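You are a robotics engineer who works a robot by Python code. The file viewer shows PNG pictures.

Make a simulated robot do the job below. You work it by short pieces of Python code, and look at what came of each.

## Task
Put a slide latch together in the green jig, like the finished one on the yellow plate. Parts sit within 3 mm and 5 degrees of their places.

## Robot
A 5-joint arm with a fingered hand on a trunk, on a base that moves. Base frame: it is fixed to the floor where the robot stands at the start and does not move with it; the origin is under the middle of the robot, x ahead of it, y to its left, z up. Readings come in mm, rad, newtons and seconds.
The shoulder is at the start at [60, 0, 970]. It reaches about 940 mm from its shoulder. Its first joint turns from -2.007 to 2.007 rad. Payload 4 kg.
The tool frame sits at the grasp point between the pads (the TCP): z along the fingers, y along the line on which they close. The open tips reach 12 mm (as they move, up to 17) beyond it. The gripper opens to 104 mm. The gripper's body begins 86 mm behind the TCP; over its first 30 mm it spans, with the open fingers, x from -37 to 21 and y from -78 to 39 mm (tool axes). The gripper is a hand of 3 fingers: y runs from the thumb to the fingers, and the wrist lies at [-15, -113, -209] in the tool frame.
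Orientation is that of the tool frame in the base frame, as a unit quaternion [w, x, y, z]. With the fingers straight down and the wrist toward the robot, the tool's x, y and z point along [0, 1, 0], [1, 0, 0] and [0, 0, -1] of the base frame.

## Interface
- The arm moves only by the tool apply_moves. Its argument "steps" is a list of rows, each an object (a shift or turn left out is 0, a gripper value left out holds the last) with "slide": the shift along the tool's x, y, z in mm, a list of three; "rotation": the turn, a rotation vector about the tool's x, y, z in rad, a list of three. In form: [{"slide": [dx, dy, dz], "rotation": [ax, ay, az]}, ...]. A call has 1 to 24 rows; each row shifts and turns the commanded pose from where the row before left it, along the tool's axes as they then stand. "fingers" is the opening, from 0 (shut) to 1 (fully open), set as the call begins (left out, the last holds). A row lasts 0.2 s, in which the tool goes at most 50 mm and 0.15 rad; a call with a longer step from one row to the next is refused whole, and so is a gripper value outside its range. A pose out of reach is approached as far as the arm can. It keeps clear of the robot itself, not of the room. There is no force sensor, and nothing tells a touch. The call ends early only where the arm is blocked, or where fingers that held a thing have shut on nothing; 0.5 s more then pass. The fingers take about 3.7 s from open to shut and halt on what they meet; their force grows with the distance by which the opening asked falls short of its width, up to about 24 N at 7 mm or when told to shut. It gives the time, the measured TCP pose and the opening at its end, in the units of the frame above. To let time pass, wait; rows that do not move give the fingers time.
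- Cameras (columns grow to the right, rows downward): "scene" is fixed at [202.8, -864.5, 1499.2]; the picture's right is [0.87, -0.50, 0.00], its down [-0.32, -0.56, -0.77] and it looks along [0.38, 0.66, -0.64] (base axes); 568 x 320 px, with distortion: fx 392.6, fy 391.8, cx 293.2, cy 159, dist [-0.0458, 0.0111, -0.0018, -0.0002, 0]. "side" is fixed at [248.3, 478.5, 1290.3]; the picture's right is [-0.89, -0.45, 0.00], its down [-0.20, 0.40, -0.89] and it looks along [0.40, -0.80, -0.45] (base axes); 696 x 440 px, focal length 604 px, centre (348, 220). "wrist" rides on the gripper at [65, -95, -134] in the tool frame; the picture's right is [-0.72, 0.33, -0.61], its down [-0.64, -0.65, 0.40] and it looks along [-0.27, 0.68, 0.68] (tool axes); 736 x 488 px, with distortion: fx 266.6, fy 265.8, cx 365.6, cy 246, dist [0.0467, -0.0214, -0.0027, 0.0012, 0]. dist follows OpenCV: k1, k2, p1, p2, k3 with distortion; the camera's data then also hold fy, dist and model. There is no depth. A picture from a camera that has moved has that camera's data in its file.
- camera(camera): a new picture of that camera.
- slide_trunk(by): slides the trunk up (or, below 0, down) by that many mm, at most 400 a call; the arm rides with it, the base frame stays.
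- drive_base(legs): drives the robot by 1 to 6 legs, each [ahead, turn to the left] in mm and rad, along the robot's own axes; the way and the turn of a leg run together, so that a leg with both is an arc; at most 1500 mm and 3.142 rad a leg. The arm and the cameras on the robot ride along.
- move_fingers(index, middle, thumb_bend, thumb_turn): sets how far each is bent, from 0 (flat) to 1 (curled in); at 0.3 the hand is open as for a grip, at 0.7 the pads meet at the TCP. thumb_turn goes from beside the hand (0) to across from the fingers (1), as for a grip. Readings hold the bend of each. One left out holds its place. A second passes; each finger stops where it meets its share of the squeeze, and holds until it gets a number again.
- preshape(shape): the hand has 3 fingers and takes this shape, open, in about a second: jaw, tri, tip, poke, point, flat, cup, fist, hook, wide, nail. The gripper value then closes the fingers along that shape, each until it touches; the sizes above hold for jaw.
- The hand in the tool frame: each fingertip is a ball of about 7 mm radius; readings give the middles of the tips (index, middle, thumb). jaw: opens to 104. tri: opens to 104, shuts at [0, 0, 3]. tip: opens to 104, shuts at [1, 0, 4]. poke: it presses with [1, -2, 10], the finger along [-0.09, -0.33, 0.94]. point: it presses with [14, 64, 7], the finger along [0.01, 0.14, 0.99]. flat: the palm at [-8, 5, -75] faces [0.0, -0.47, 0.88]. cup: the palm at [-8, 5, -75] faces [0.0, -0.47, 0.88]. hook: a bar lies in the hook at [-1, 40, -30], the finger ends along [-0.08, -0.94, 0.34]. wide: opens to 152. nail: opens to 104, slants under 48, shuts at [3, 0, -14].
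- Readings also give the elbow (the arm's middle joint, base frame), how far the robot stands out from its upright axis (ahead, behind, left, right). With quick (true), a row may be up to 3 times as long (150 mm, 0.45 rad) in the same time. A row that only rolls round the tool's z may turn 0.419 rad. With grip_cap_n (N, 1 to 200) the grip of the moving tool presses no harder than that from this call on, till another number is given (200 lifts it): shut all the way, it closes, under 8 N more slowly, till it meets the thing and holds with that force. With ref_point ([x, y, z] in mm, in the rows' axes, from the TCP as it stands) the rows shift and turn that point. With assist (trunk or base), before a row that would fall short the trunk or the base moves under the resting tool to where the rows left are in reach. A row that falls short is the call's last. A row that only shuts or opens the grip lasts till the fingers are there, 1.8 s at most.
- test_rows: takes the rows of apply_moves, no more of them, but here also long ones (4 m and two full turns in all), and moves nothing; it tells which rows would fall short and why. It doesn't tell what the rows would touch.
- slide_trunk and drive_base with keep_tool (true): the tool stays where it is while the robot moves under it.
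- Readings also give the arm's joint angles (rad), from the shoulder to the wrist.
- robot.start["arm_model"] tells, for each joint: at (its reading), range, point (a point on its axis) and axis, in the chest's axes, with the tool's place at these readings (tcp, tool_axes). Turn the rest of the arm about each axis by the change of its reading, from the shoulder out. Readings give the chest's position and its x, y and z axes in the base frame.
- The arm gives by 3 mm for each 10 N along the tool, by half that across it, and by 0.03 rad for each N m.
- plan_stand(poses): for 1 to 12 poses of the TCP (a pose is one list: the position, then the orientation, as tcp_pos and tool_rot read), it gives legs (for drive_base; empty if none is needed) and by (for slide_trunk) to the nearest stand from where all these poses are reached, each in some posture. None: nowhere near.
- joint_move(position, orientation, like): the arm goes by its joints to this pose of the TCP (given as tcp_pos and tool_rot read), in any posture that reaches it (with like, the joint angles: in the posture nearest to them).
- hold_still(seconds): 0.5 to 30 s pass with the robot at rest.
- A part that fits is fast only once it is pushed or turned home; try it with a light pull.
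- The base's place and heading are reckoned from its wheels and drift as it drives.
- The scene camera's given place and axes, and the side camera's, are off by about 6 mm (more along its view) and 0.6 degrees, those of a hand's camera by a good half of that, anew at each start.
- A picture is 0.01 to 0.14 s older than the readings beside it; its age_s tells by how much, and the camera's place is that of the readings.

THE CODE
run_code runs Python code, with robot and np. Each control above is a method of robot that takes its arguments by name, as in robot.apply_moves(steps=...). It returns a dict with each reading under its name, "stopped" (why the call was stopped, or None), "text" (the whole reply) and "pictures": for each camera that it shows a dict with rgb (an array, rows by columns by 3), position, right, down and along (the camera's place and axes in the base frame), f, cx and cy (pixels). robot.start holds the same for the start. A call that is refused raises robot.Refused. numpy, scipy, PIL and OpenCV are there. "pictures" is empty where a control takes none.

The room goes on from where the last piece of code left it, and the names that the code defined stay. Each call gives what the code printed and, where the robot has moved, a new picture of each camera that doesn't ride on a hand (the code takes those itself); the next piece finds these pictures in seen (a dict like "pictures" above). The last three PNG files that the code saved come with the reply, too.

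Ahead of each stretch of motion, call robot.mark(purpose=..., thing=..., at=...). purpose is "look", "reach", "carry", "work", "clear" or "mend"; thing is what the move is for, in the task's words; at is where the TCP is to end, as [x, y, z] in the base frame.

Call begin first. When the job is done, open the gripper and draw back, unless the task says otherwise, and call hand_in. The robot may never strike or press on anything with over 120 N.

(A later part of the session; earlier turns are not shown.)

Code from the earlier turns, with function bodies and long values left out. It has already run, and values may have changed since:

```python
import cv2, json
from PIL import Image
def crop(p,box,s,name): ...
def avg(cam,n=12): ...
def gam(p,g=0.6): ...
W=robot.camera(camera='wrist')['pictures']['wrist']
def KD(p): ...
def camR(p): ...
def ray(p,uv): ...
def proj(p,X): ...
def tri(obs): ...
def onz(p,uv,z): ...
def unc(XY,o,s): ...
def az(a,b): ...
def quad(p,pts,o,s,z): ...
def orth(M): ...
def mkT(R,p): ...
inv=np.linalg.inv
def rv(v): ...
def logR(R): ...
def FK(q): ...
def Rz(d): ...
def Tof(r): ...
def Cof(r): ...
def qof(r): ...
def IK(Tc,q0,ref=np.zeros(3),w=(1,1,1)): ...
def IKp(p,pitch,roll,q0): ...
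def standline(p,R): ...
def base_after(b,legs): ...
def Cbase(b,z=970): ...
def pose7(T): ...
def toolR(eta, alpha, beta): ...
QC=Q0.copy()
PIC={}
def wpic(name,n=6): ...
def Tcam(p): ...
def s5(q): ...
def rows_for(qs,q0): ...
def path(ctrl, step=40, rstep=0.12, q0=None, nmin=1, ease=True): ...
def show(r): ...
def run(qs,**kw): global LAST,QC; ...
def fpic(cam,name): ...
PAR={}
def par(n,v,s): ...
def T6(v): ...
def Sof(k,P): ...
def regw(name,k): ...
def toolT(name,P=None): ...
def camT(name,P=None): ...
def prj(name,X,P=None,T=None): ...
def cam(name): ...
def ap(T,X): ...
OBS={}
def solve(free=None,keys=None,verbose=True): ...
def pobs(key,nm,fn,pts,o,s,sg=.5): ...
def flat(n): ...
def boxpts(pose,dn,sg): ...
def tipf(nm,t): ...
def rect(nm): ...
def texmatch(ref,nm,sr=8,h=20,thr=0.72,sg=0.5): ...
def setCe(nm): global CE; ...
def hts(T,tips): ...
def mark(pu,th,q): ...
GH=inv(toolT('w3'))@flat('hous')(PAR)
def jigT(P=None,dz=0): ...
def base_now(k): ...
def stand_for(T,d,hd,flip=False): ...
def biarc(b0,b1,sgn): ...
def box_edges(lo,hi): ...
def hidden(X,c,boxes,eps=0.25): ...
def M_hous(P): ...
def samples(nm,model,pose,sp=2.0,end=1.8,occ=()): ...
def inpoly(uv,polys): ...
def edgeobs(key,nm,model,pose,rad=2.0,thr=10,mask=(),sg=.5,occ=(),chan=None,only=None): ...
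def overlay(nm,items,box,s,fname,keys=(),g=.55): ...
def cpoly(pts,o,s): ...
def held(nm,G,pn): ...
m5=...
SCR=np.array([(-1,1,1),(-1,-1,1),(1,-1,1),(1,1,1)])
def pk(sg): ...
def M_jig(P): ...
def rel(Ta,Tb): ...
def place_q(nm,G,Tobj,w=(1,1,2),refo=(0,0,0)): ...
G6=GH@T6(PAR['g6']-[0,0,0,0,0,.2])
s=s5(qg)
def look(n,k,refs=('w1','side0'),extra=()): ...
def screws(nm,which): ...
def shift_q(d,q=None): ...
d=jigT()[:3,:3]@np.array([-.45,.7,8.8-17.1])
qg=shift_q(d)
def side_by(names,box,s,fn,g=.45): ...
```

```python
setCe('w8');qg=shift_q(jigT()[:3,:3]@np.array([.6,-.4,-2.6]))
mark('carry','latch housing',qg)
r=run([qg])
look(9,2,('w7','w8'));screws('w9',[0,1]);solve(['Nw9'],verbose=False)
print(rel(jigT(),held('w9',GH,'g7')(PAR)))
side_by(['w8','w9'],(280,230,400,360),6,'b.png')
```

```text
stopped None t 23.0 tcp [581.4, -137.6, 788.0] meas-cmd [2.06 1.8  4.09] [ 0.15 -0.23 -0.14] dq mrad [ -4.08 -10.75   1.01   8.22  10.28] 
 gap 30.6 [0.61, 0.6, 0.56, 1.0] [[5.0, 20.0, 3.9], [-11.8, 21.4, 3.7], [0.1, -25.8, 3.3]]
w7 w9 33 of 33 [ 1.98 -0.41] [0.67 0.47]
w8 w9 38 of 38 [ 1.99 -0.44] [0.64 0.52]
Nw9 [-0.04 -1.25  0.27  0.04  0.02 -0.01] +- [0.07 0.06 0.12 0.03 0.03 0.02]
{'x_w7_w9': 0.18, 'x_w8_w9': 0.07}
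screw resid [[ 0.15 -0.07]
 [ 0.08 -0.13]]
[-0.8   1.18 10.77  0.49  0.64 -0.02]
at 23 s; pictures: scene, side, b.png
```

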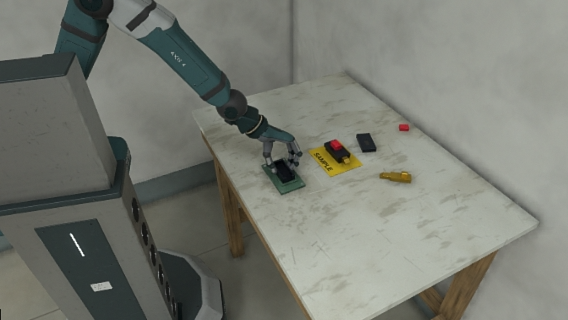

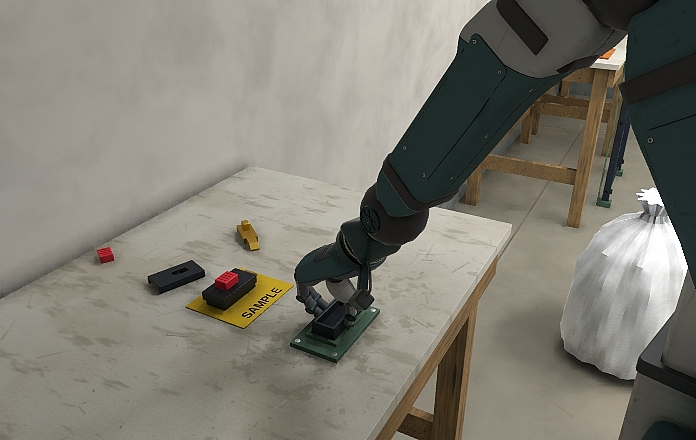

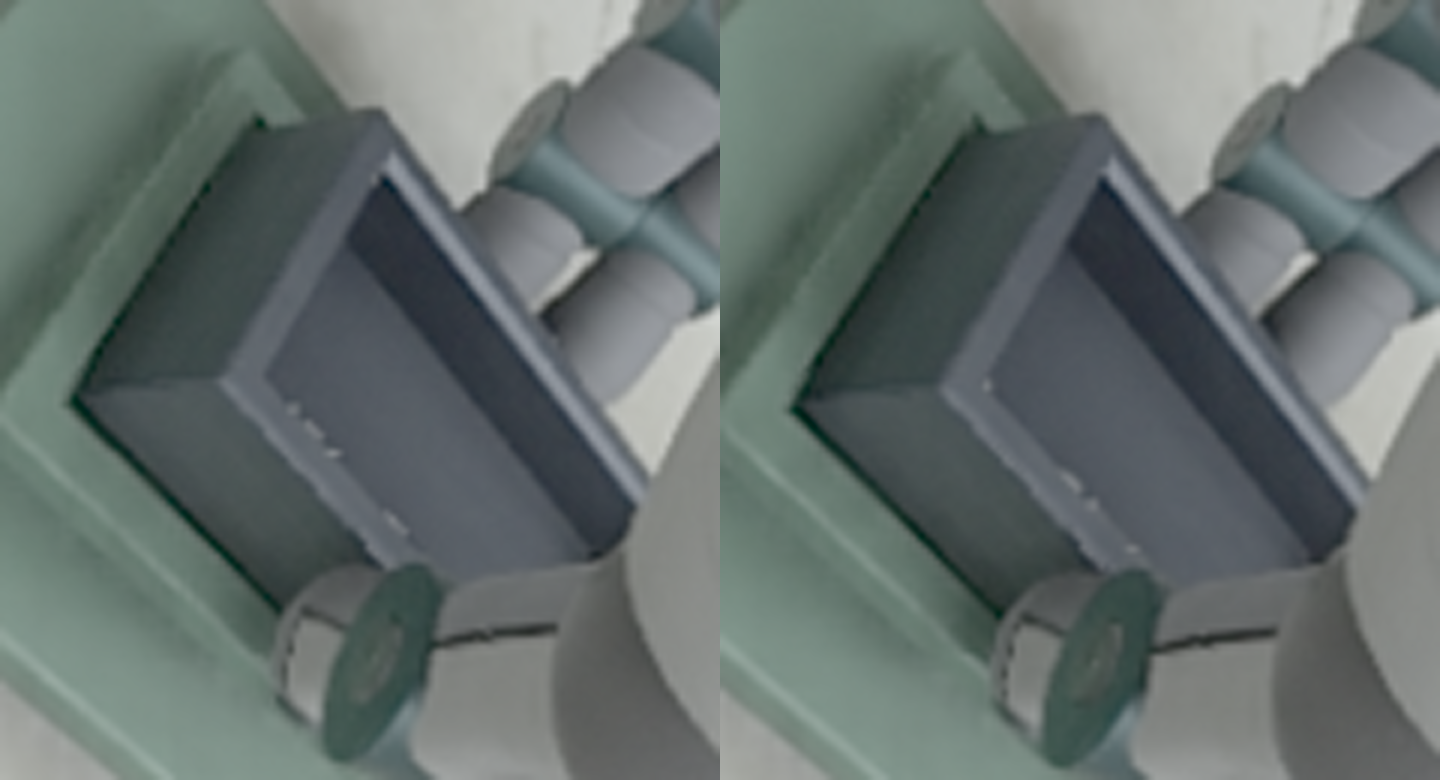

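```python
qg=shift_q([0,0,3.2])
mark('clear','latch housing',qg)
r=run([qg,qg,qg],fingers=0.48)
look(10,2,('w7','w8'));screws('w10',[0,1]);solve(['Nw10'],verbose=False)
def injig(pn): return lambda P: jigT(P)@T6(P[pn])
par('hj',[0,0,8,0,0,0],[1,1,2,2,2,1])
overlay('w10',[(M_hous,injig('hj'))],(270,230,400,350),9,'a.png',g=.4)
overlay('side10',[(M_hous,injig('hj'))],(295,290,375,355),14,'c.png',g=.4)
```

```text
stopped None t 24.0 tcp [580.1, -137.3, 787.0] meas-cmd [0.59 2.02 1.3 ] [ 0.4   0.11 -0.23] dq mrad [-2.06 -1.17  0.61  3.04  6.28] 
 gap 50.7 [0.49, 0.51, 0.54, 1.0] [[5.4, 34.3, 3.1], [-10.8, 32.5, 3.8], [0.8, -35.2, 2.3]]
w7 w10 28 of 28 [ 0.3  -0.14] [0.66 0.58]
w8 w10 32 of 32 [ 0.23 -0.08] [0.64 0.49]
Nw10 [-0.19  0.43  0.8  -0.06 -0.06 -0.  ] +- [0.07 0.06 0.13 0.04 0.03 0.02]
{'x_w7_w10': 0.12, 'x_w8_w10': 0.1}
screw resid [[ 0.14 -0.17]
 [-0.    0.03]]
at 24 s; pictures: scene, side, a.png, c.png
```

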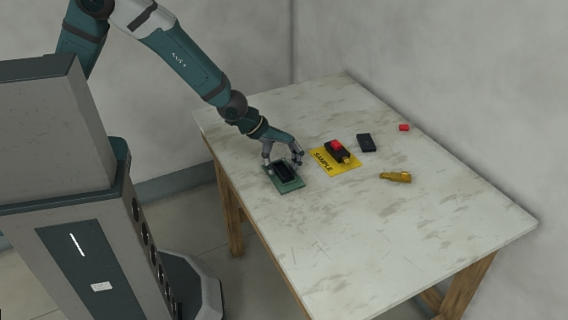

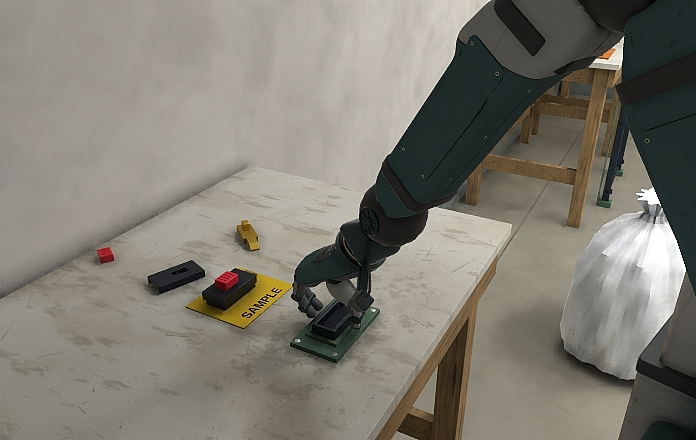

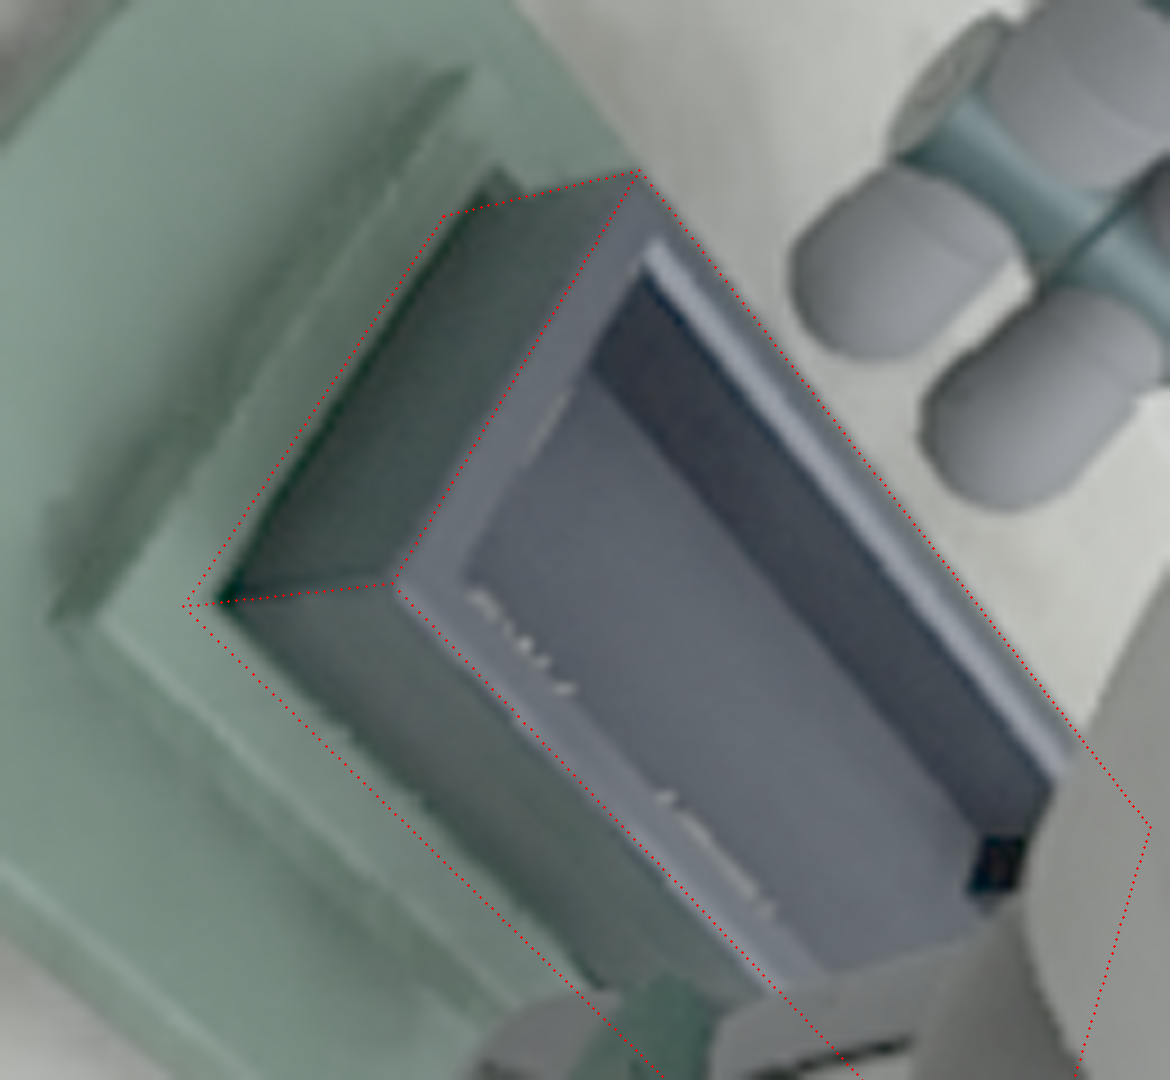

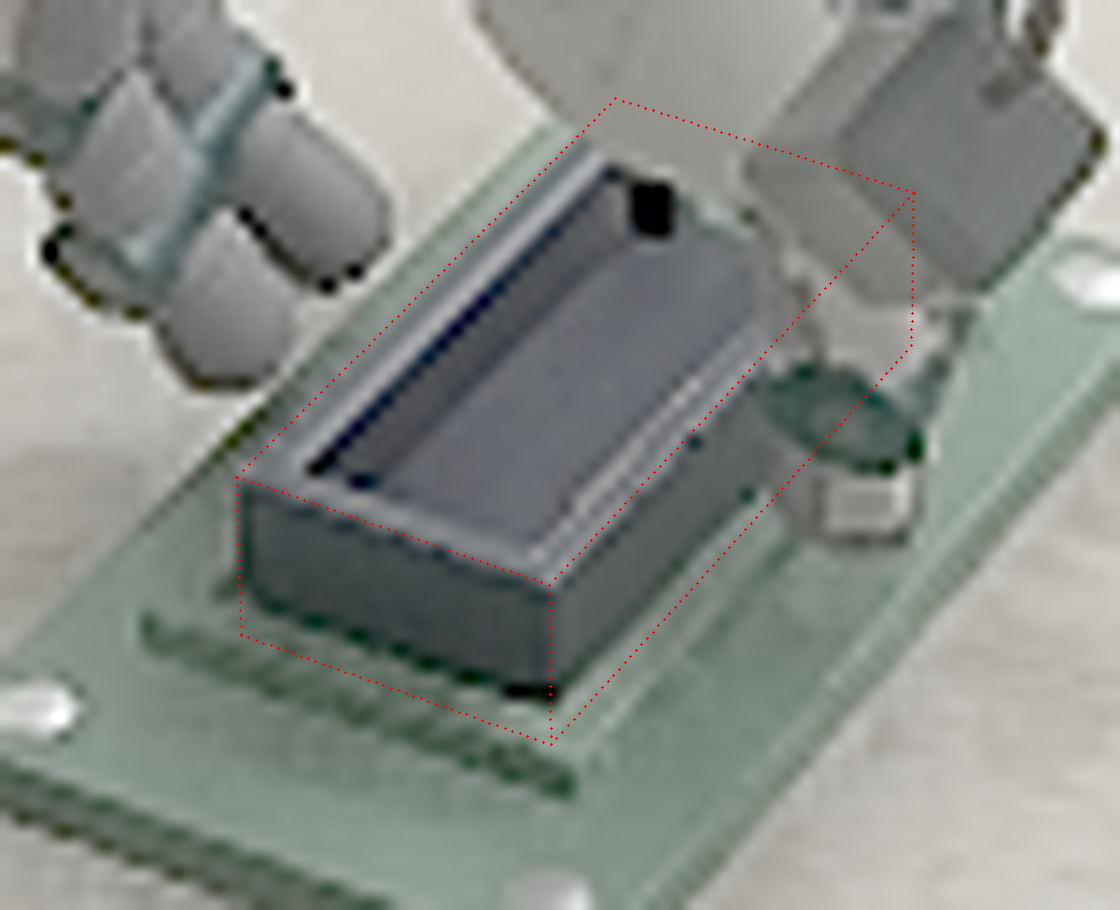

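```python
def around(nm,X,hw,s,g=.55):
    c=prj(nm,np.array(X,float))[0];x0,y0=int(c[0])-hw,int(c[1])-hw
    im=cv2.copyMakeBorder(gam(PIC[nm],g),400,400,400,400,cv2.BORDER_CONSTANT);print(nm,(x0,y0),s)
    return cv2.resize(np.ascontiguousarray(im[y0+400:y0+400+2*hw,x0+400:x0+400+2*hw]),None,fx=s,fy=s,interpolation=cv2.INTER_CUBIC)
def sv(ims,fn): Image.fromarray(np.clip(np.hstack(ims),0,255).astype(np.uint8)).save(fn)
sv([around('w5',(850,-320,770),35,14)],'a.png')
sv([around(n,(760,-170,780),50,7) for n in ('w5','w7')],'b.png')
crop(gam(PIC['w10'],.6),(0,0,736,488),2,'c.png')
```

```text
w5 (353, 102) 14
w5 (263, -71) 7
w7 (363, 131) 7
at 24 s; pictures: a.png, b.png, c.png
```

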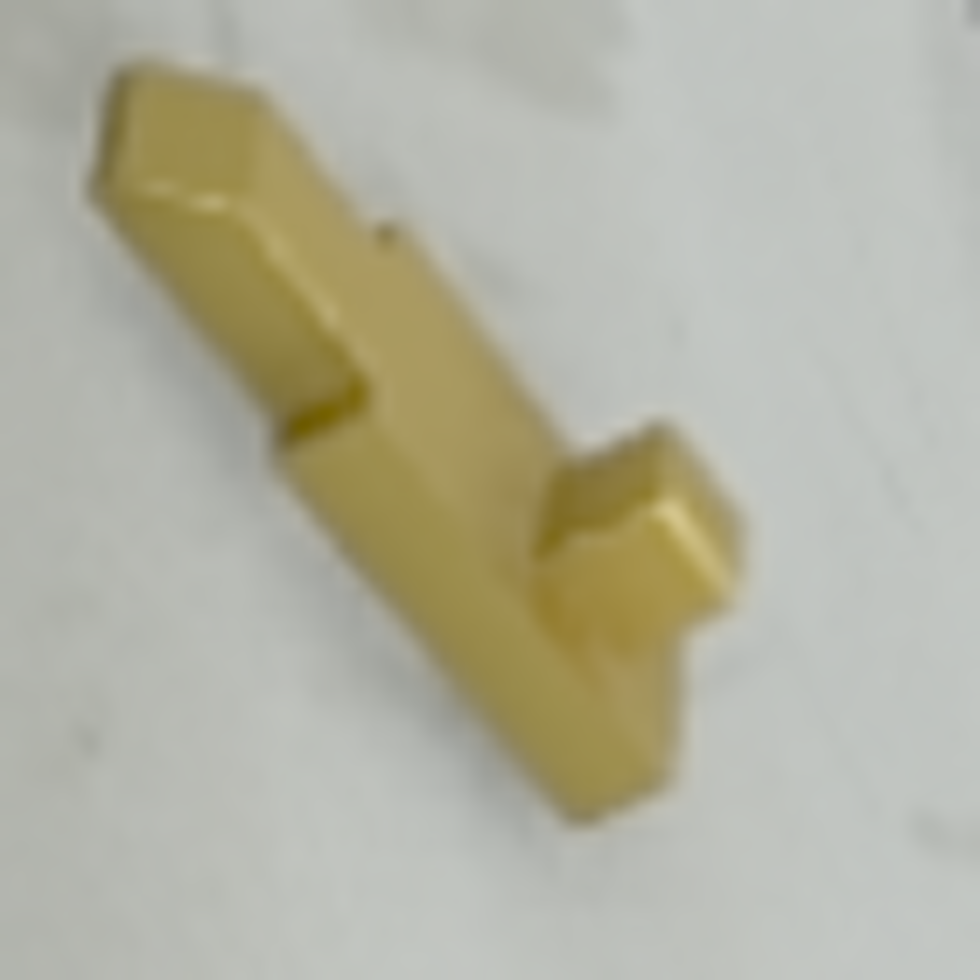

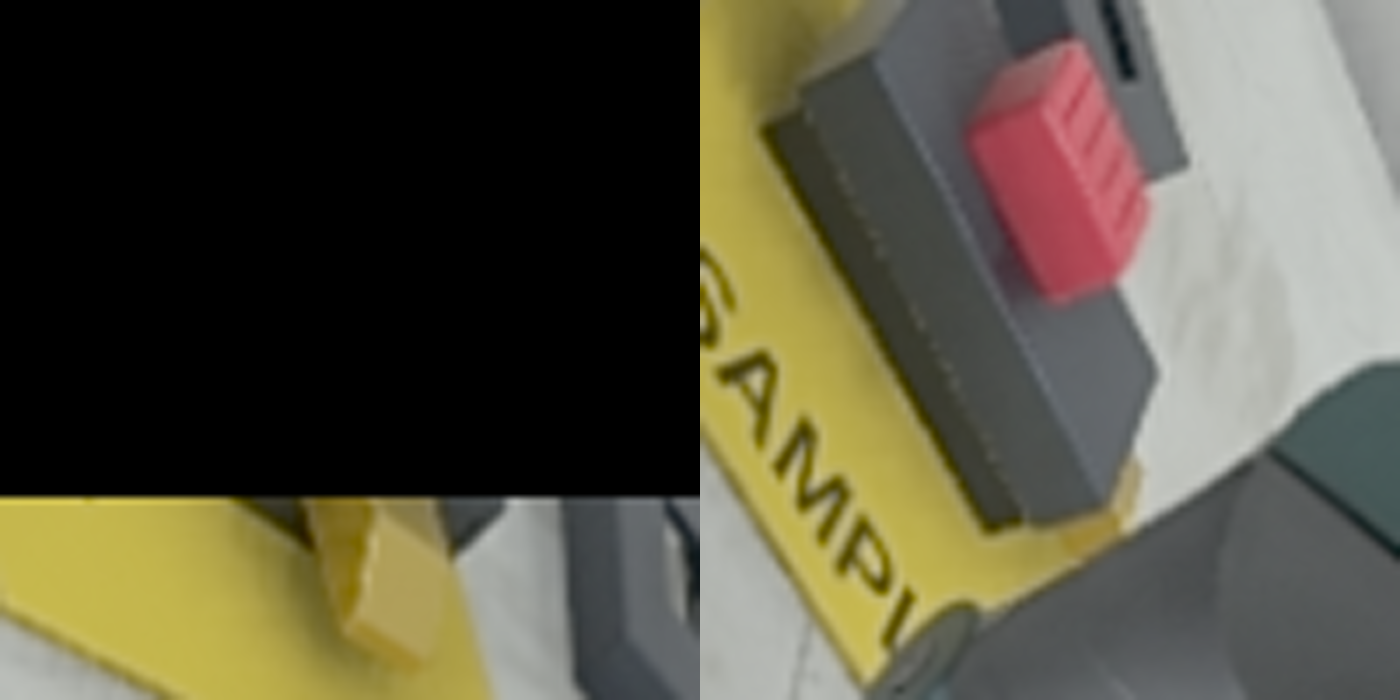

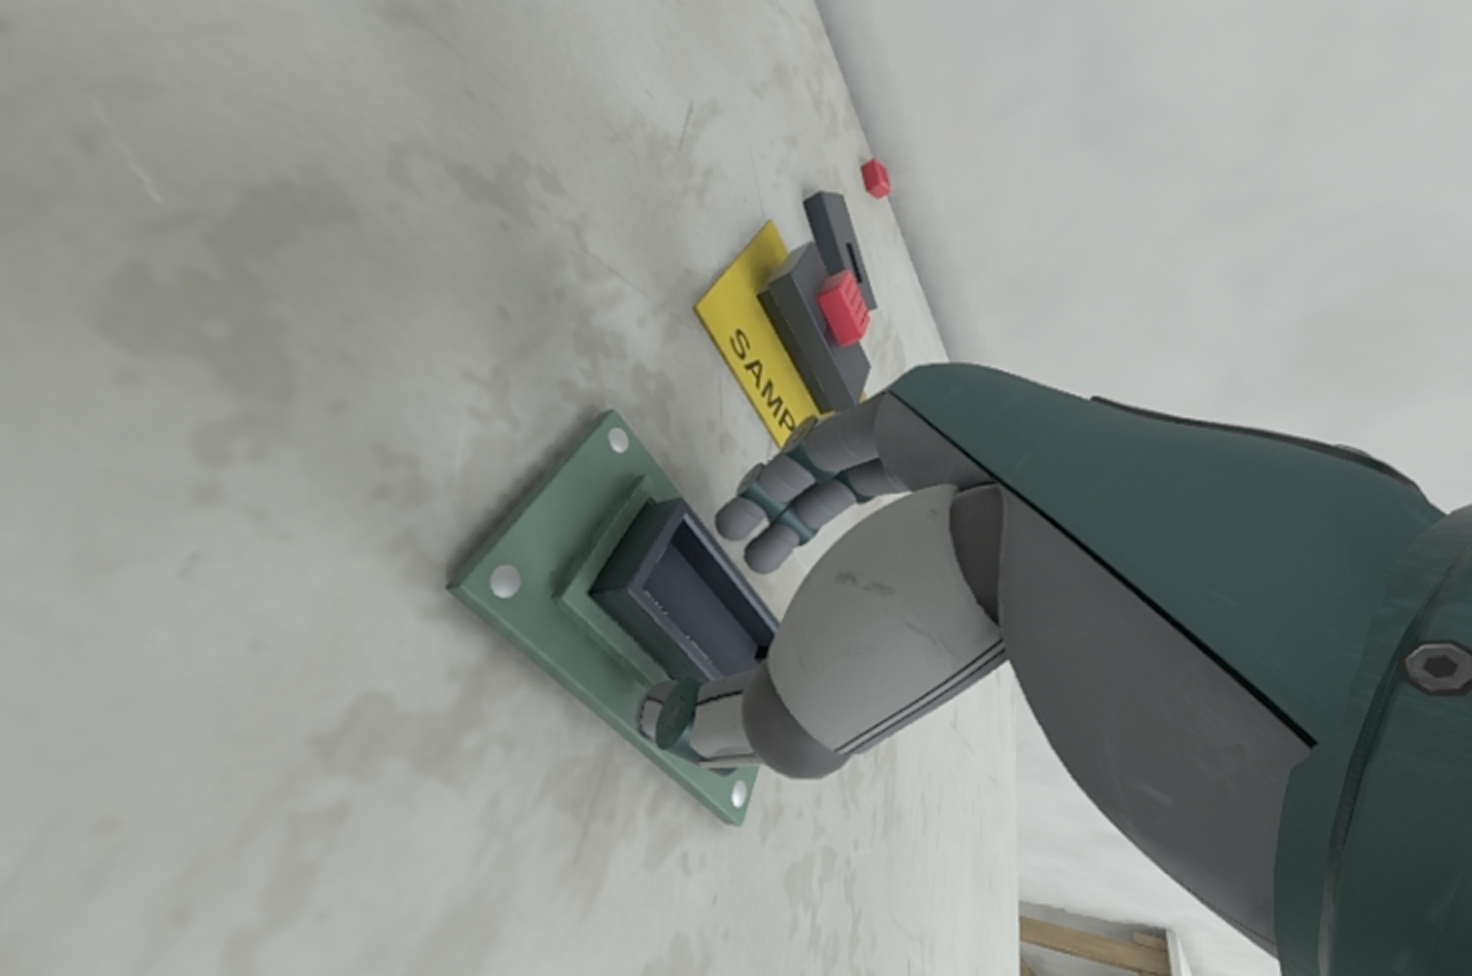

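```python
par('bolt',[858,-327,139],[20,20,10]);par('BD',[56,25,11],5);par('BN',[32,16,12,3],5);par('BP',[-12,12,9,25],5)
def bolt_pts(P):
    L,Wd,H=P['BD'];nl,nw,bl,th=P['BN'];px,pl,pw,ph=P['BP'];d={}
    for s,sn in ((1,'l'),(-1,'r')):
        d.update({'rb'+sn:(-L/2,s*Wd/2,0),'rt'+sn:(-L/2,s*Wd/2,H),'fb'+sn:(L/2,s*Wd/2,0),'ft'+sn:(L/2,s*Wd/2,H),'ib'+sn:(L/2,s*nw/2,0),'it'+sn:(L/2,s*nw/2,H),
         'nb'+sn:(L/2+nl,s*nw/2,0),'nt'+sn:(L/2+nl,s*nw/2,th),'bv'+sn:(L/2+nl-bl,s*nw/2,H),
         'pft'+sn:(px+pl/2,s*pw/2,ph),'prt'+sn:(px-pl/2,s*pw/2,ph),'pfb'+sn:(px+pl/2,s*pw/2,H),'prb'+sn:(px-pl/2,s*pw/2,H)})
    return d
BE=[(a+s,b+s) for s in 'lr' for a,b in [('rb','rt'),('rb','fb'),('rt','ft'),('fb','ft'),('fb','ib'),('ft','it'),('ib','nb'),('it','bv'),('bv','nt'),('nt','nb'),('pft','prt'),('pft','pfb'),('prt','prb'),('pfb','prb')]]+[(a+'l',a+'r') for a in ('rb','rt','nb','nt','bv','pft','prt','pfb','prb')]
def M_bolt(P):
    d=bolt_pts(P);return np.array([[d[a],d[b]] for a,b in BE]),[(d['rbr'],d['ftl']),((0,d['ibr'][1],0),d['bvl']),(d['ibr'],d['ntl']),((d['prbr'][0],d['prbr'][1],0),d['pftl'])]
def bp(pose,names): return lambda P: ap(pose(P),np.array([bolt_pts(P)[n] for n in names]))
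pobs('b_w5','w5',bp(flat('bolt'),['rbl','rtl','fbl','ftl','ftr','nbl','bvl','bvr','pftl','pftr','prtl','pfbl']),[(580,830),(672,785),(270,455),(362,415),(402,222),(86,192),(235,205),(262,92),(662,505),(668,420),(735,603),(535,560)],(353,102),14)
pobs('b_s','side0',bp(flat('bolt'),['ftr','ftl','rtr','fbr','nbr','nbl','pftr','pftl','prtl','prtr','pfbr']),[(380,465),(605,425),(265,250),(388,545),(487,660),(636,636),(368,242),(470,222),(432,158),(335,178),(372,338)],(220,210),16)
solve(['bolt','BD','BN','BP'],['b_w5','b_s'])
par('cover',[872,-150,68],[20,20,10]);par('CD',[79,42,12],5);par('CS',[-7,27,11],5)
def M_cover(P):
    L,Wd,H=P['CD'];sx,sl,sw=P['CS'];b=((-L/2,-Wd/2,0),(L/2,Wd/2,H));E=[e for e in box_edges(*b) if not(e[0,0]>0 and e[1,2]==0)]
    c=[(sx-sl/2,-sw/2,H),(sx+sl/2,-sw/2,H),(sx+sl/2,sw/2,H),(sx-sl/2,sw/2,H)]
    return np.array(E+[np.array([c[i],c[(i+1)%4]]) for i in range(4)]),[b]
pobs('c_s','side0',boxpts(flat('cover'),'CD',[(1,1,1),(-1,1,1),(-1,-1,1),(1,-1,1),(1,1,0),(-1,1,0)]),[(196,380),(560,243),(455,158),(100,292),(198,436),(563,293)],(135,240),8)
pobs('c_w1','w1',boxpts(flat('cover'),'CD',[(1,1,1),(1,-1,1),(1,1,0),(-1,1,0)]),[(735,110),(862,122),(705,126),(748,442)],(270,260),8)
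solve(['cover','CD'],['c_s','c_w1'])
par('knob',[1028,-148,-33],[20,20,15]);par('KD',[27,21,13],5)
def M_knob(P):
    L,Wd,H=P['KD'];b=((-L/2,-Wd/2,0),(L/2,Wd/2,H));return np.array(box_edges(*b)),[b]
pobs('k_s','side0',boxpts(flat('knob'),'KD',[(-1,1,1),(-1,-1,1),(1,-1,1),(1,1,1),(-1,1,0),(-1,-1,0)]),[(298,450),(565,385),(485,235),(232,295),(320,578),(583,515)],(85,235),20)
pobs('k_w2','w2',boxpts(flat('knob'),'KD',[(-1,1,0),(-1,1,1),(-1,-1,0),(1,-1,1)]),[(1311,101),(1357,110),(1293,203),(1392,273)],(230,415),6)
ROB=False;solve(['knob','KD'],['k_s','k_w2']);ROB=True
par('sh',[-8,17,1.5,0,0,0],[10,10,1,.01,.01,.01]);par('sc',[-1.5,0,10.5,0,0,0],[3,.01,3,.01,.01,.01]);par('sk',[-8,0,23.5,0,0,0],[5,.01,3,.01,.01,.01]);par('sb',[3,0,7,0,0,0],[5,.01,3,.01,.01,.01])
shT=lambda P: flat('plate')(P)@T6(P['sh'])
def ins(pn): return lambda P: shT(P)@T6(P[pn])
pobs('sc_w1','w1',boxpts(ins('sc'),'CD',[(-1,1,1),(1,1,1),(1,-1,1),(-1,-1,1)]),[(522,218),(665,566),(510,652),(362,274)],(270,260),8)
pobs('sc_s','side0',boxpts(ins('sc'),'CD',[(-1,1,1),(-1,-1,1),(1,-1,1),(1,1,1)]),[(536,420),(712,478),(972,280),(805,226)],(135,240),8)
pobs('sc_w7','w7',boxpts(ins('sc'),'CD',[(-1,-1,1),(-1,-1,0),(1,-1,0),(1,1,1)]),[(172,55),(98,88),(330,530),(460,372)],(363,131),7)
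pobs('sh_w7','w7',boxpts(shT,'HD',[(-1,-1,0),(1,-1,0)]),[(58,128),(290,536)],(363,131),7)
pobs('sk_w7','w7',boxpts(ins('sk'),'KD',[(-1,-1,0),(1,-1,0),(1,-1,1),(1,1,1),(-1,1,1),(-1,-1,1)]),[(265,135),(357,308),(428,275),(455,205),(378,35),(342,100)],(363,131),7)
pobs('sk_s','side0',boxpts(ins('sk'),'KD',[(-1,1,1),(-1,1,0),(-1,-1,0),(1,-1,0),(1,-1,1),(1,1,1)]),[(640,318),(643,378),(727,406),(831,330),(826,272),(742,246)],(135,240),8)
pobs('sb_w5','w5',bp(ins('sb'),['nbr','nbl']),[(345,633),(412,672)],(263,-71),7)
ROB=False;solve(['sh','sc','sk','sb','CD','KD','cover','knob'],['sc_w1','sc_s','sc_w7','sh_w7','sk_w7','sk_s','sb_w5','c_s','c_w1','k_s','k_w2']);ROB=True
overlay('w5',[(M_bolt,flat('bolt'))],(353,102,423,172),14,'a.png')
overlay('w1',[(M_bolt,flat('bolt')),(M_cover,flat('cover')),(M_cover,ins('sc')),(M_knob,ins('sk')),(M_bolt,ins('sb'))],(300,260,430,405),8,'b.png')
overlay('w7',[(M_knob,flat('knob')),(M_cover,flat('cover')),(M_cover,ins('sc')),(M_knob,ins('sk'))],(360,75,470,220),8,'c.png')
```

```text
bolt [ 852.55 -322.8   139.49] +- [0.43 0.29 0.45]
BD [55.69 24.45 11.65] +- [0.79 0.71 0.3 ]
BN [29.31 15.41  8.33  3.  ] +- [0.76 0.89 0.79 5.  ]
BP [-7.8  14.75 11.29 25.78] +- [0.62 0.85 0.66 0.38]
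{'b_w5': 0.28, 'b_s': 0.33}
cover [ 866.8  -149.46   67.87] +- [0.58 0.47 0.52]
CD [78.7  41.98 12.63] +- [0.64 1.   0.61]
{'c_s': 0.29, 'c_w1': 0.33}
knob [1022.17 -147.18  -31.84] +- [0.74 0.43 0.98]
KD [29.56 21.47 12.61] +- [1.19 0.46 0.51]
{'k_s': 0.22, 'k_w2': 0.5}
sh [-8.91 11.07  3.92  0.   -0.    0.  ] +- [0.41 0.36 0.42 0.01 0.01 0.01]
sc [-1.52  0.    9.76  0.    0.   -0.  ] +- [0.44 0.01 0.52 0.01 0.01 0.01]
sk [-7.73 -0.   24.84  0.   -0.    0.  ] +- [0.43 0.01 0.46 0.01 0.01 0.01]
sb [ 0.43  0.    7.17  0.   -0.    0.  ] +- [0.68 0.01 0.58 0.01 0.01 0.01]
CD [78.08 41.34 12.81] +- [0.34 0.5  0.37]
KD [29.29 21.25 12.61] +- [0.36 0.36 0.3 ]
cover [ 866.52 -149.22   67.8 ] +- [0.45 0.37 0.49]
knob [1022.12 -147.16  -31.95] +- [0.54 0.32 0.98]
{'sc_w1': 0.31, 'sc_s': 0.29, 'sc_w7': 0.35, 'sh_w7': 0.31, 'sk_w7': 0.37, 'sk_s': 0.39, 'sb_w5': 0.37, 'c_s': 0.35, 'c_w1': 0.28, 'k_s': 0.22, 'k_w2': 0.51}
at 24 s; pictures: a.png, b.png, c.png
```

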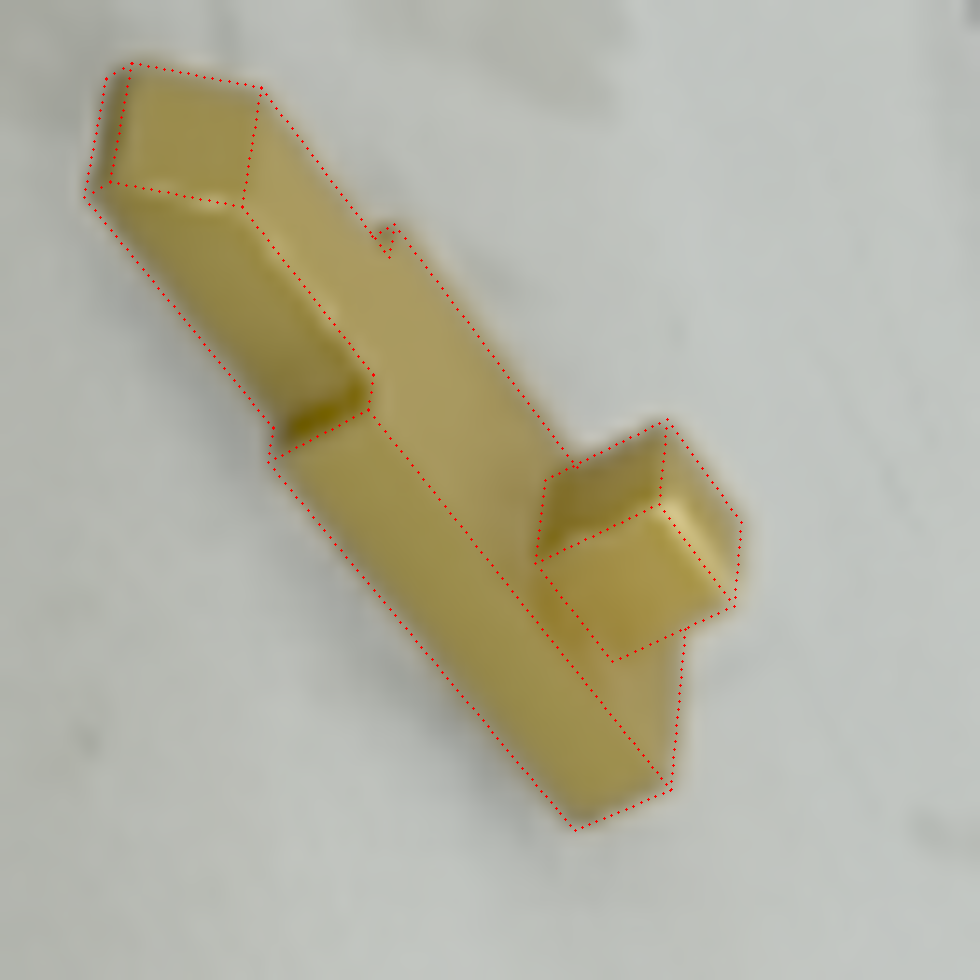

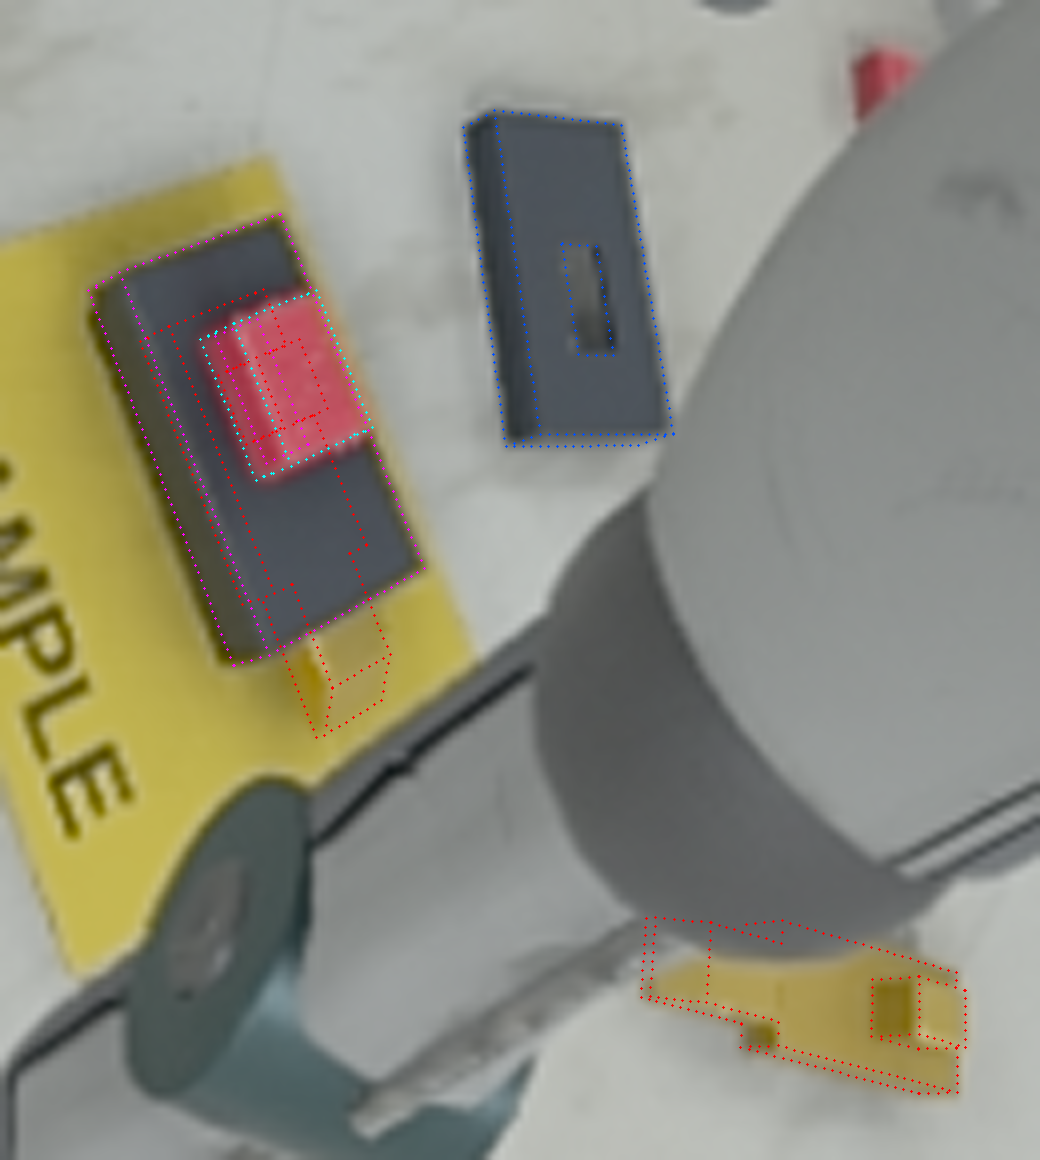

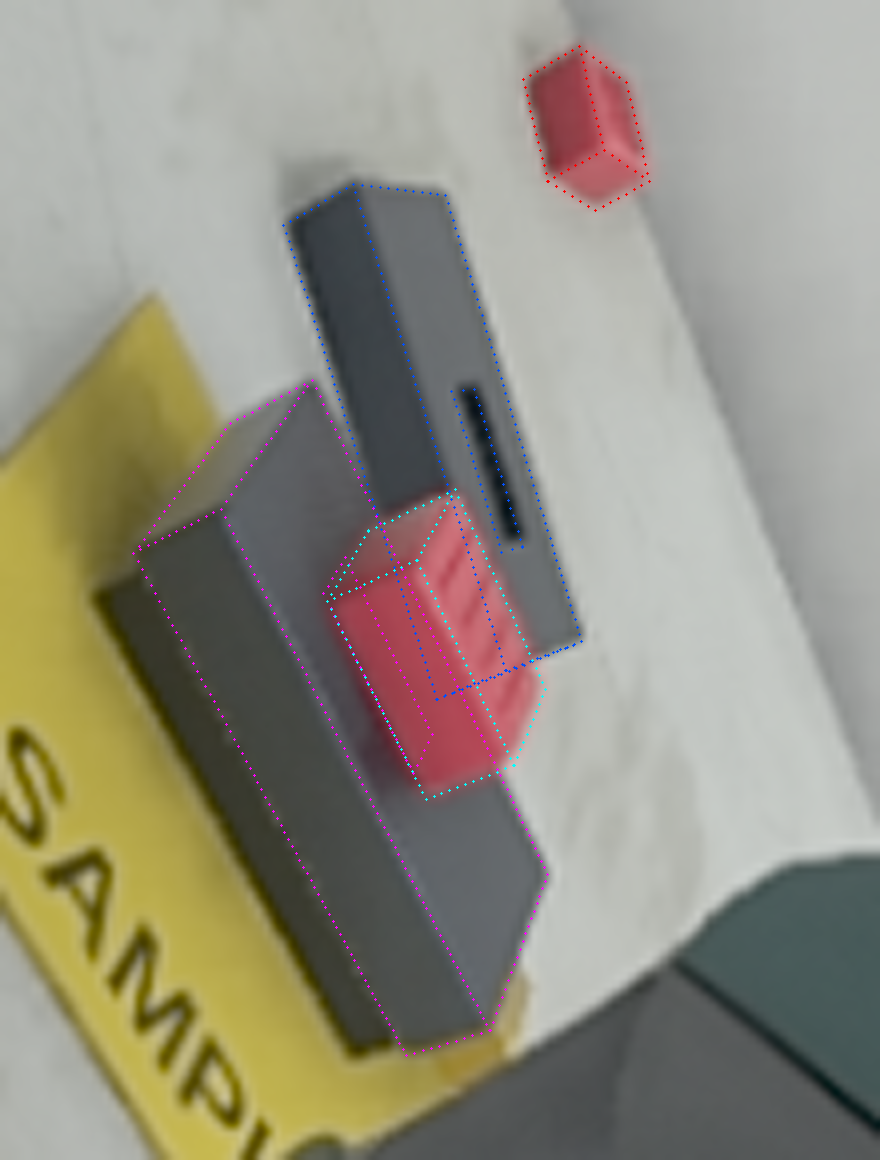

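```python
b=base_now(2);print(b)
im=gam(PIC['scene10'],.6);x0,y0,s=120,200,7
c=np.clip(cv2.resize(np.ascontiguousarray(im[y0:320,x0:290]),None,fx=s,fy=s,interpolation=cv2.INTER_CUBIC),0,255).astype(np.uint8).copy()
th=np.radians(np.arange(0,360,3))
for rad,z,col in [(286,200,(255,0,0)),(286,50,(0,0,255)),(326,100,(0,255,0))]:
    for t,u in zip(th,prj('scene0',np.c_[b[0]+rad*np.cos(th+b[2]),b[1]+rad*np.sin(th+b[2]),np.full(len(th),z)])):
        u=(u-[x0,y0]+.5)*s;cv2.circle(c,(int(u[0]),int(u[1])),5 if abs(np.sin(2*t))<1e-3 else 1,col,-1)
Image.fromarray(c).save('a.png')
for uv in [(234,257),(246,253)]: print(onz(cam('scene0'),uv,0))
for uv in [(620,378),(565,345),(680,365)]: print(onz(cam('side0'),uv,0))
for uv in [(512,223),(250,166),(0,298),(366,439)]: print(onz(cam('side0'),uv,761))
print(tri([(cam('side0'),(660,198)),(W,(422,253))]))
crop(gam(PIC['side2'],.6),(400,300,696,440),4,'b.png')
```

```text
[88.96 14.42  1.28]
[500.03 214.11   0.  ]
[557.46 207.5    0.  ]
[  143.56 -1224.54     0.  ]
[  323.66 -1314.56     0.  ]
[  -23.14 -1378.41     0.  ]
[ 430.4  -599.32  761.  ]
[1047.36 -611.55  761.  ]
[1071.33   15.7   761.  ]
[451.36  13.12 761.  ]
(array([  158.65, -1379.33,   550.99]), [4.4, 4.4])
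at 24 s; pictures: a.png, b.png
```

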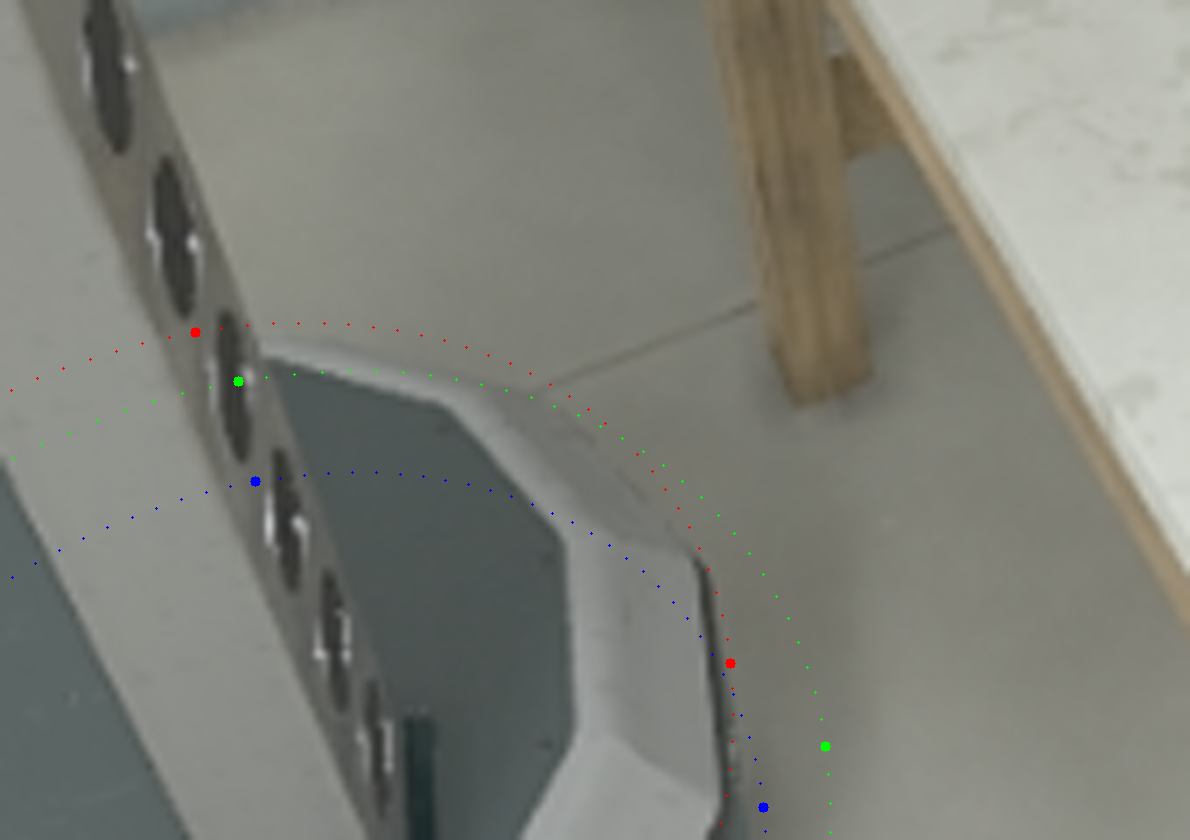

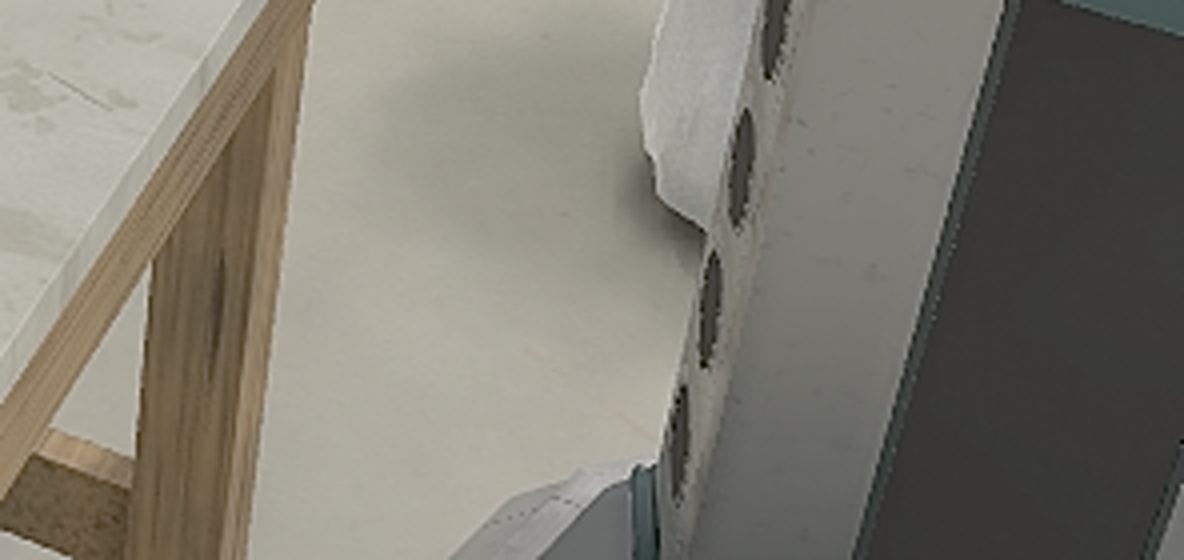

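```python
LEGP=np.array([(x,y) for x in (462,520) for y in (-552,-525,-495)]+[(x,y) for x in (492,555) for y in (205,235,265)],float)
def clear(b0,legs,q=None):
    out=[];b=np.array(b0,float);hx=[]
    for d,t in legs:
        for f in np.linspace(0,1,25):
            c=base_after(b,[[d*f,t*f]]);R=Rz(np.degrees(c[2]))[:2,:2]
            def dist(Pw):
                L=(np.atleast_2d(Pw)-c[:2])@R
                return np.minimum(np.linalg.norm(L,axis=1)-300,np.linalg.norm(np.maximum(np.abs(L)-[90,326],0),axis=1)).min()
            out.append((dist(LEGP),dist(np.array([158,-1385.]))-200,715-c[1]-326))
            if q is not None: hx.append((Cbase(c)@FK(q))[:3,3])
        b=base_after(b,[[d,t]])
    print('end',b[:2],np.degrees(b[2]),'clear leg/sack/wall',np.min(out,0),'' if q is None else np.array(hx)[::6].round().tolist())
Rb=toolR(PAR['bolt'][2]-90,0,12);tipsB=np.array([[6.,18.8,4],[-11.3,18.8,4],[0,-19.5,2.6]]);refB=np.array([-1.2,0,3.3])
pcB=ap(flat('bolt')(PAR),[5,0,10.0])[0];Tb=mkT(Rb,pcB-Rb@refB);print(hts(Tb,tipsB))
b0=base_now(2)
for hd in (105,110,115,120):
    b1=stand_for(Tb,676,hd);legs=biarc(b0,b1,-1);print(hd,legs);qq=IK(inv(Cbase(b1))@mkT(Rb,Tb[:3,3]+[0,0,85]),QC);print(qq);clear(b0,legs,qq[0])
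```

```text
[ 7.82 11.42 10.44]
105 [[-429.6106854646835, 0.5777250146754132], [-429.6106854646835, -0.02966025092707163]]
(array([ 1.24,  1.11,  0.63,  0.73, -0.34]), np.float64(3.204589764016152e-07), array([-0.,  0., -0.]))
end [ 207.39 -822.5 ] 105.00000000000001 clear leg/sack/wall [  0.    64.66 374.58] [[898.0, 111.0, 859.0], [853.0, 122.0, 859.0], [806.0, 126.0, 859.0], [760.0, 123.0, 859.0], [715.0, 114.0, 859.0], [743.0, 24.0, 859.0], [777.0, -84.0, 859.0], [810.0, -192.0, 859.0], [842.0, -300.0, 859.0]]
110 [[-430.326873003289, 0.5462951380793077], [-430.326873003289, 0.08903608826875022]]
(array([ 1.33,  1.11,  0.63,  0.73, -0.34]), np.float64(7.504887965364464e-08), array([-0.,  0., -0.]))
end [ 212.38 -820.93] 110.0 clear leg/sack/wall [  0.    66.69 374.58] [[898.0, 42.0, 859.0], [864.0, 47.0, 859.0], [829.0, 47.0, 859.0], [794.0, 43.0, 859.0], [761.0, 34.0, 859.0], [776.0, -40.0, 859.0], [796.0, -129.0, 859.0], [819.0, -217.0, 859.0], [843.0, -304.0, 859.0]]
115 [[-431.31415123953474, 0.5149538230910405], [-431.31415123953474, 0.20764386585673394]]
(array([ 1.41,  1.11,  0.63,  0.73, -0.34]), np.float64(1.7578389242490088e-07), array([ 0., -0.,  0.]))
end [ 217.22 -818.92] 115.0 clear leg/sack/wall [  3.16  69.17 374.58] [[893.0, -27.0, 859.0], [868.0, -28.0, 859.0], [843.0, -33.0, 859.0], [819.0, -41.0, 859.0], [796.0, -52.0, 859.0], [802.0, -108.0, 859.0], [813.0, -175.0, 859.0], [827.0, -242.0, 859.0], [844.0, -307.0, 859.0]]
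120 [[-432.5776622906762, 0.4837009078867479], [-432.5776622906762, 0.32616324366074284]]
(array([ 1.5 ,  1.11,  0.63,  0.73, -0.34]), np.float64(4.301324419753088e-07), array([ 0., -0.,  0.]))
end [ 221.86 -816.51] 119.99999999999999 clear leg/sack/wall [  8.22  72.07 374.58] [[881.0, -95.0, 859.0], [864.0, -104.0, 859.0], [849.0, -115.0, 859.0], [835.0, -128.0, 859.0], [822.0, -142.0, 859.0], [823.0, -179.0, 859.0], [826.0, -224.0, 859.0], [834.0, -268.0, 859.0], [845.0, -311.0, 859.0]]
at 24 s; pictures: none, as the robot has not moved
```

```python
from scipy.optimize import minimize
def minclear(b0,legs,n=14):
    out=[];b=np.array(b0,float)
    for d,t in legs:
        for f in np.linspace(0,1,n)[1:]:
            c=base_after(b,[[d*f,t*f]]);cs,sn=np.cos(c[2]),np.sin(c[2]);L=(np.vstack([LEGP,[158,-1385.]])-c[:2])@np.array([[cs,-sn],[sn,cs]])
            dd=np.minimum(np.linalg.norm(L,axis=1)-300,np.linalg.norm(np.maximum(np.abs(L)-[60,296],0),axis=1)-30)
            out.append(min(dd[:-1].min(),dd[-1]-200,715-c[1]-326))
        b=base_after(b,[[d,t]])
    return np.array(out)
def plan(b0,T,d,x0,hdr,flip=False,cl=50):
    def legs_of(x): return [[x[i]*300,x[i+1]] for i in range(0,len(x),2)]
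    def endb(x): return base_after(b0,legs_of(x))
    cons=[{'type':'eq','fun':lambda x:(endb(x)[:2]-stand_for(T,d,np.degrees(endb(x)[2]),flip)[:2])/100},
          {'type':'ineq','fun':lambda x:np.r_[(minclear(b0,legs_of(x))-cl)/100,endb(x)[2]-np.radians(hdr[0]),np.radians(hdr[1])-endb(x)[2]]}]
    s=minimize(lambda x:np.sum(x[1::2]**2)+0.3*np.sum(np.sqrt(x[0::2]**2+1e-3)),np.array(x0,float),constraints=cons,method='SLSQP',options={'maxiter':200})
    legs=[[round(float(a),1),round(float(b),4)] for a,b in legs_of(s.x)];print(s.success,legs);return legs
for cl in (45,60):
    legs=plan(b0,Tb,680,[-1,.4,-1.8,.1,-.1,-.5],(30,130),cl=cl);b1=base_after(b0,legs)
    qq=IK(inv(Cbase(b1))@mkT(Rb,Tb[:3,3]+[0,0,85]),QC);print(qq);clear(b0,legs,qq[0]);clear(b0,legs,QC)
```

```text
True [[-470.1, 0.4209], [-418.6, 0.4281], [15.4, -0.5219]]
(array([ 1.02,  1.14,  0.57,  0.76, -0.34]), np.float64(5.227239970331265e-07), array([-0.,  0., -0.]))
end [ 191.02 -826.75] 92.33965161611471 clear leg/sack/wall [ 45.    45.01 374.58] [[874.0, 285.0, 859.0], [814.0, 252.0, 859.0], [758.0, 212.0, 859.0], [706.0, 167.0, 859.0], [659.0, 117.0, 859.0], [622.0, 83.0, 859.0], [581.0, 38.0, 859.0], [546.0, -12.0, 859.0], [516.0, -64.0, 859.0], [575.0, -101.0, 859.0], [666.0, -154.0, 859.0], [750.0, -217.0, 859.0], [825.0, -292.0, 859.0]]
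end [ 191.02 -826.75] 92.33965161611471 clear leg/sack/wall [ 45.    45.01 374.58] [[579.0, -149.0, 786.0], [566.0, -211.0, 786.0], [560.0, -274.0, 786.0], [561.0, -337.0, 786.0], [568.0, -400.0, 786.0], [577.0, -440.0, 786.0], [592.0, -487.0, 786.0], [612.0, -532.0, 786.0], [638.0, -575.0, 786.0], [662.0, -619.0, 786.0], [685.0, -678.0, 786.0], [700.0, -740.0, 786.0], [707.0, -803.0, 786.0]]
True [[-502.3, 0.4022], [-369.5, 0.4864], [-0.0, -0.8281]]
(array([ 0.75,  1.14,  0.57,  0.76, -0.34]), np.float64(2.064225996180034e-06), array([-0.,  0., -0.]))
end [ 175.11 -825.22] 77.06459679792697 clear leg/sack/wall [ 58.04  60.04 374.58] [[791.0, 480.0, 859.0], [711.0, 426.0, 859.0], [637.0, 364.0, 859.0], [570.0, 295.0, 859.0], [510.0, 220.0, 859.0], [449.0, 188.0, 859.0], [381.0, 141.0, 859.0], [319.0, 86.0, 859.0], [265.0, 24.0, 859.0], [371.0, -6.0, 859.0], [535.0, -64.0, 859.0], [684.0, -154.0, 859.0], [811.0, -273.0, 859.0]]
end [ 175.11 -825.22] 77.06459679792697 clear leg/sack/wall [ 58.04  60.04 374.58] [[579.0, -149.0, 786.0], [564.0, -221.0, 786.0], [555.0, -295.0, 786.0], [555.0, -368.0, 786.0], [561.0, -442.0, 786.0], [567.0, -466.0, 786.0], [578.0, -493.0, 786.0], [591.0, -520.0, 786.0], [608.0, -544.0, 786.0], [645.0, -611.0, 786.0], [679.0, -712.0, 786.0], [692.0, -818.0, 786.0], [682.0, -924.0, 786.0]]
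at 24 s; pictures: none, as the robot has not moved
```

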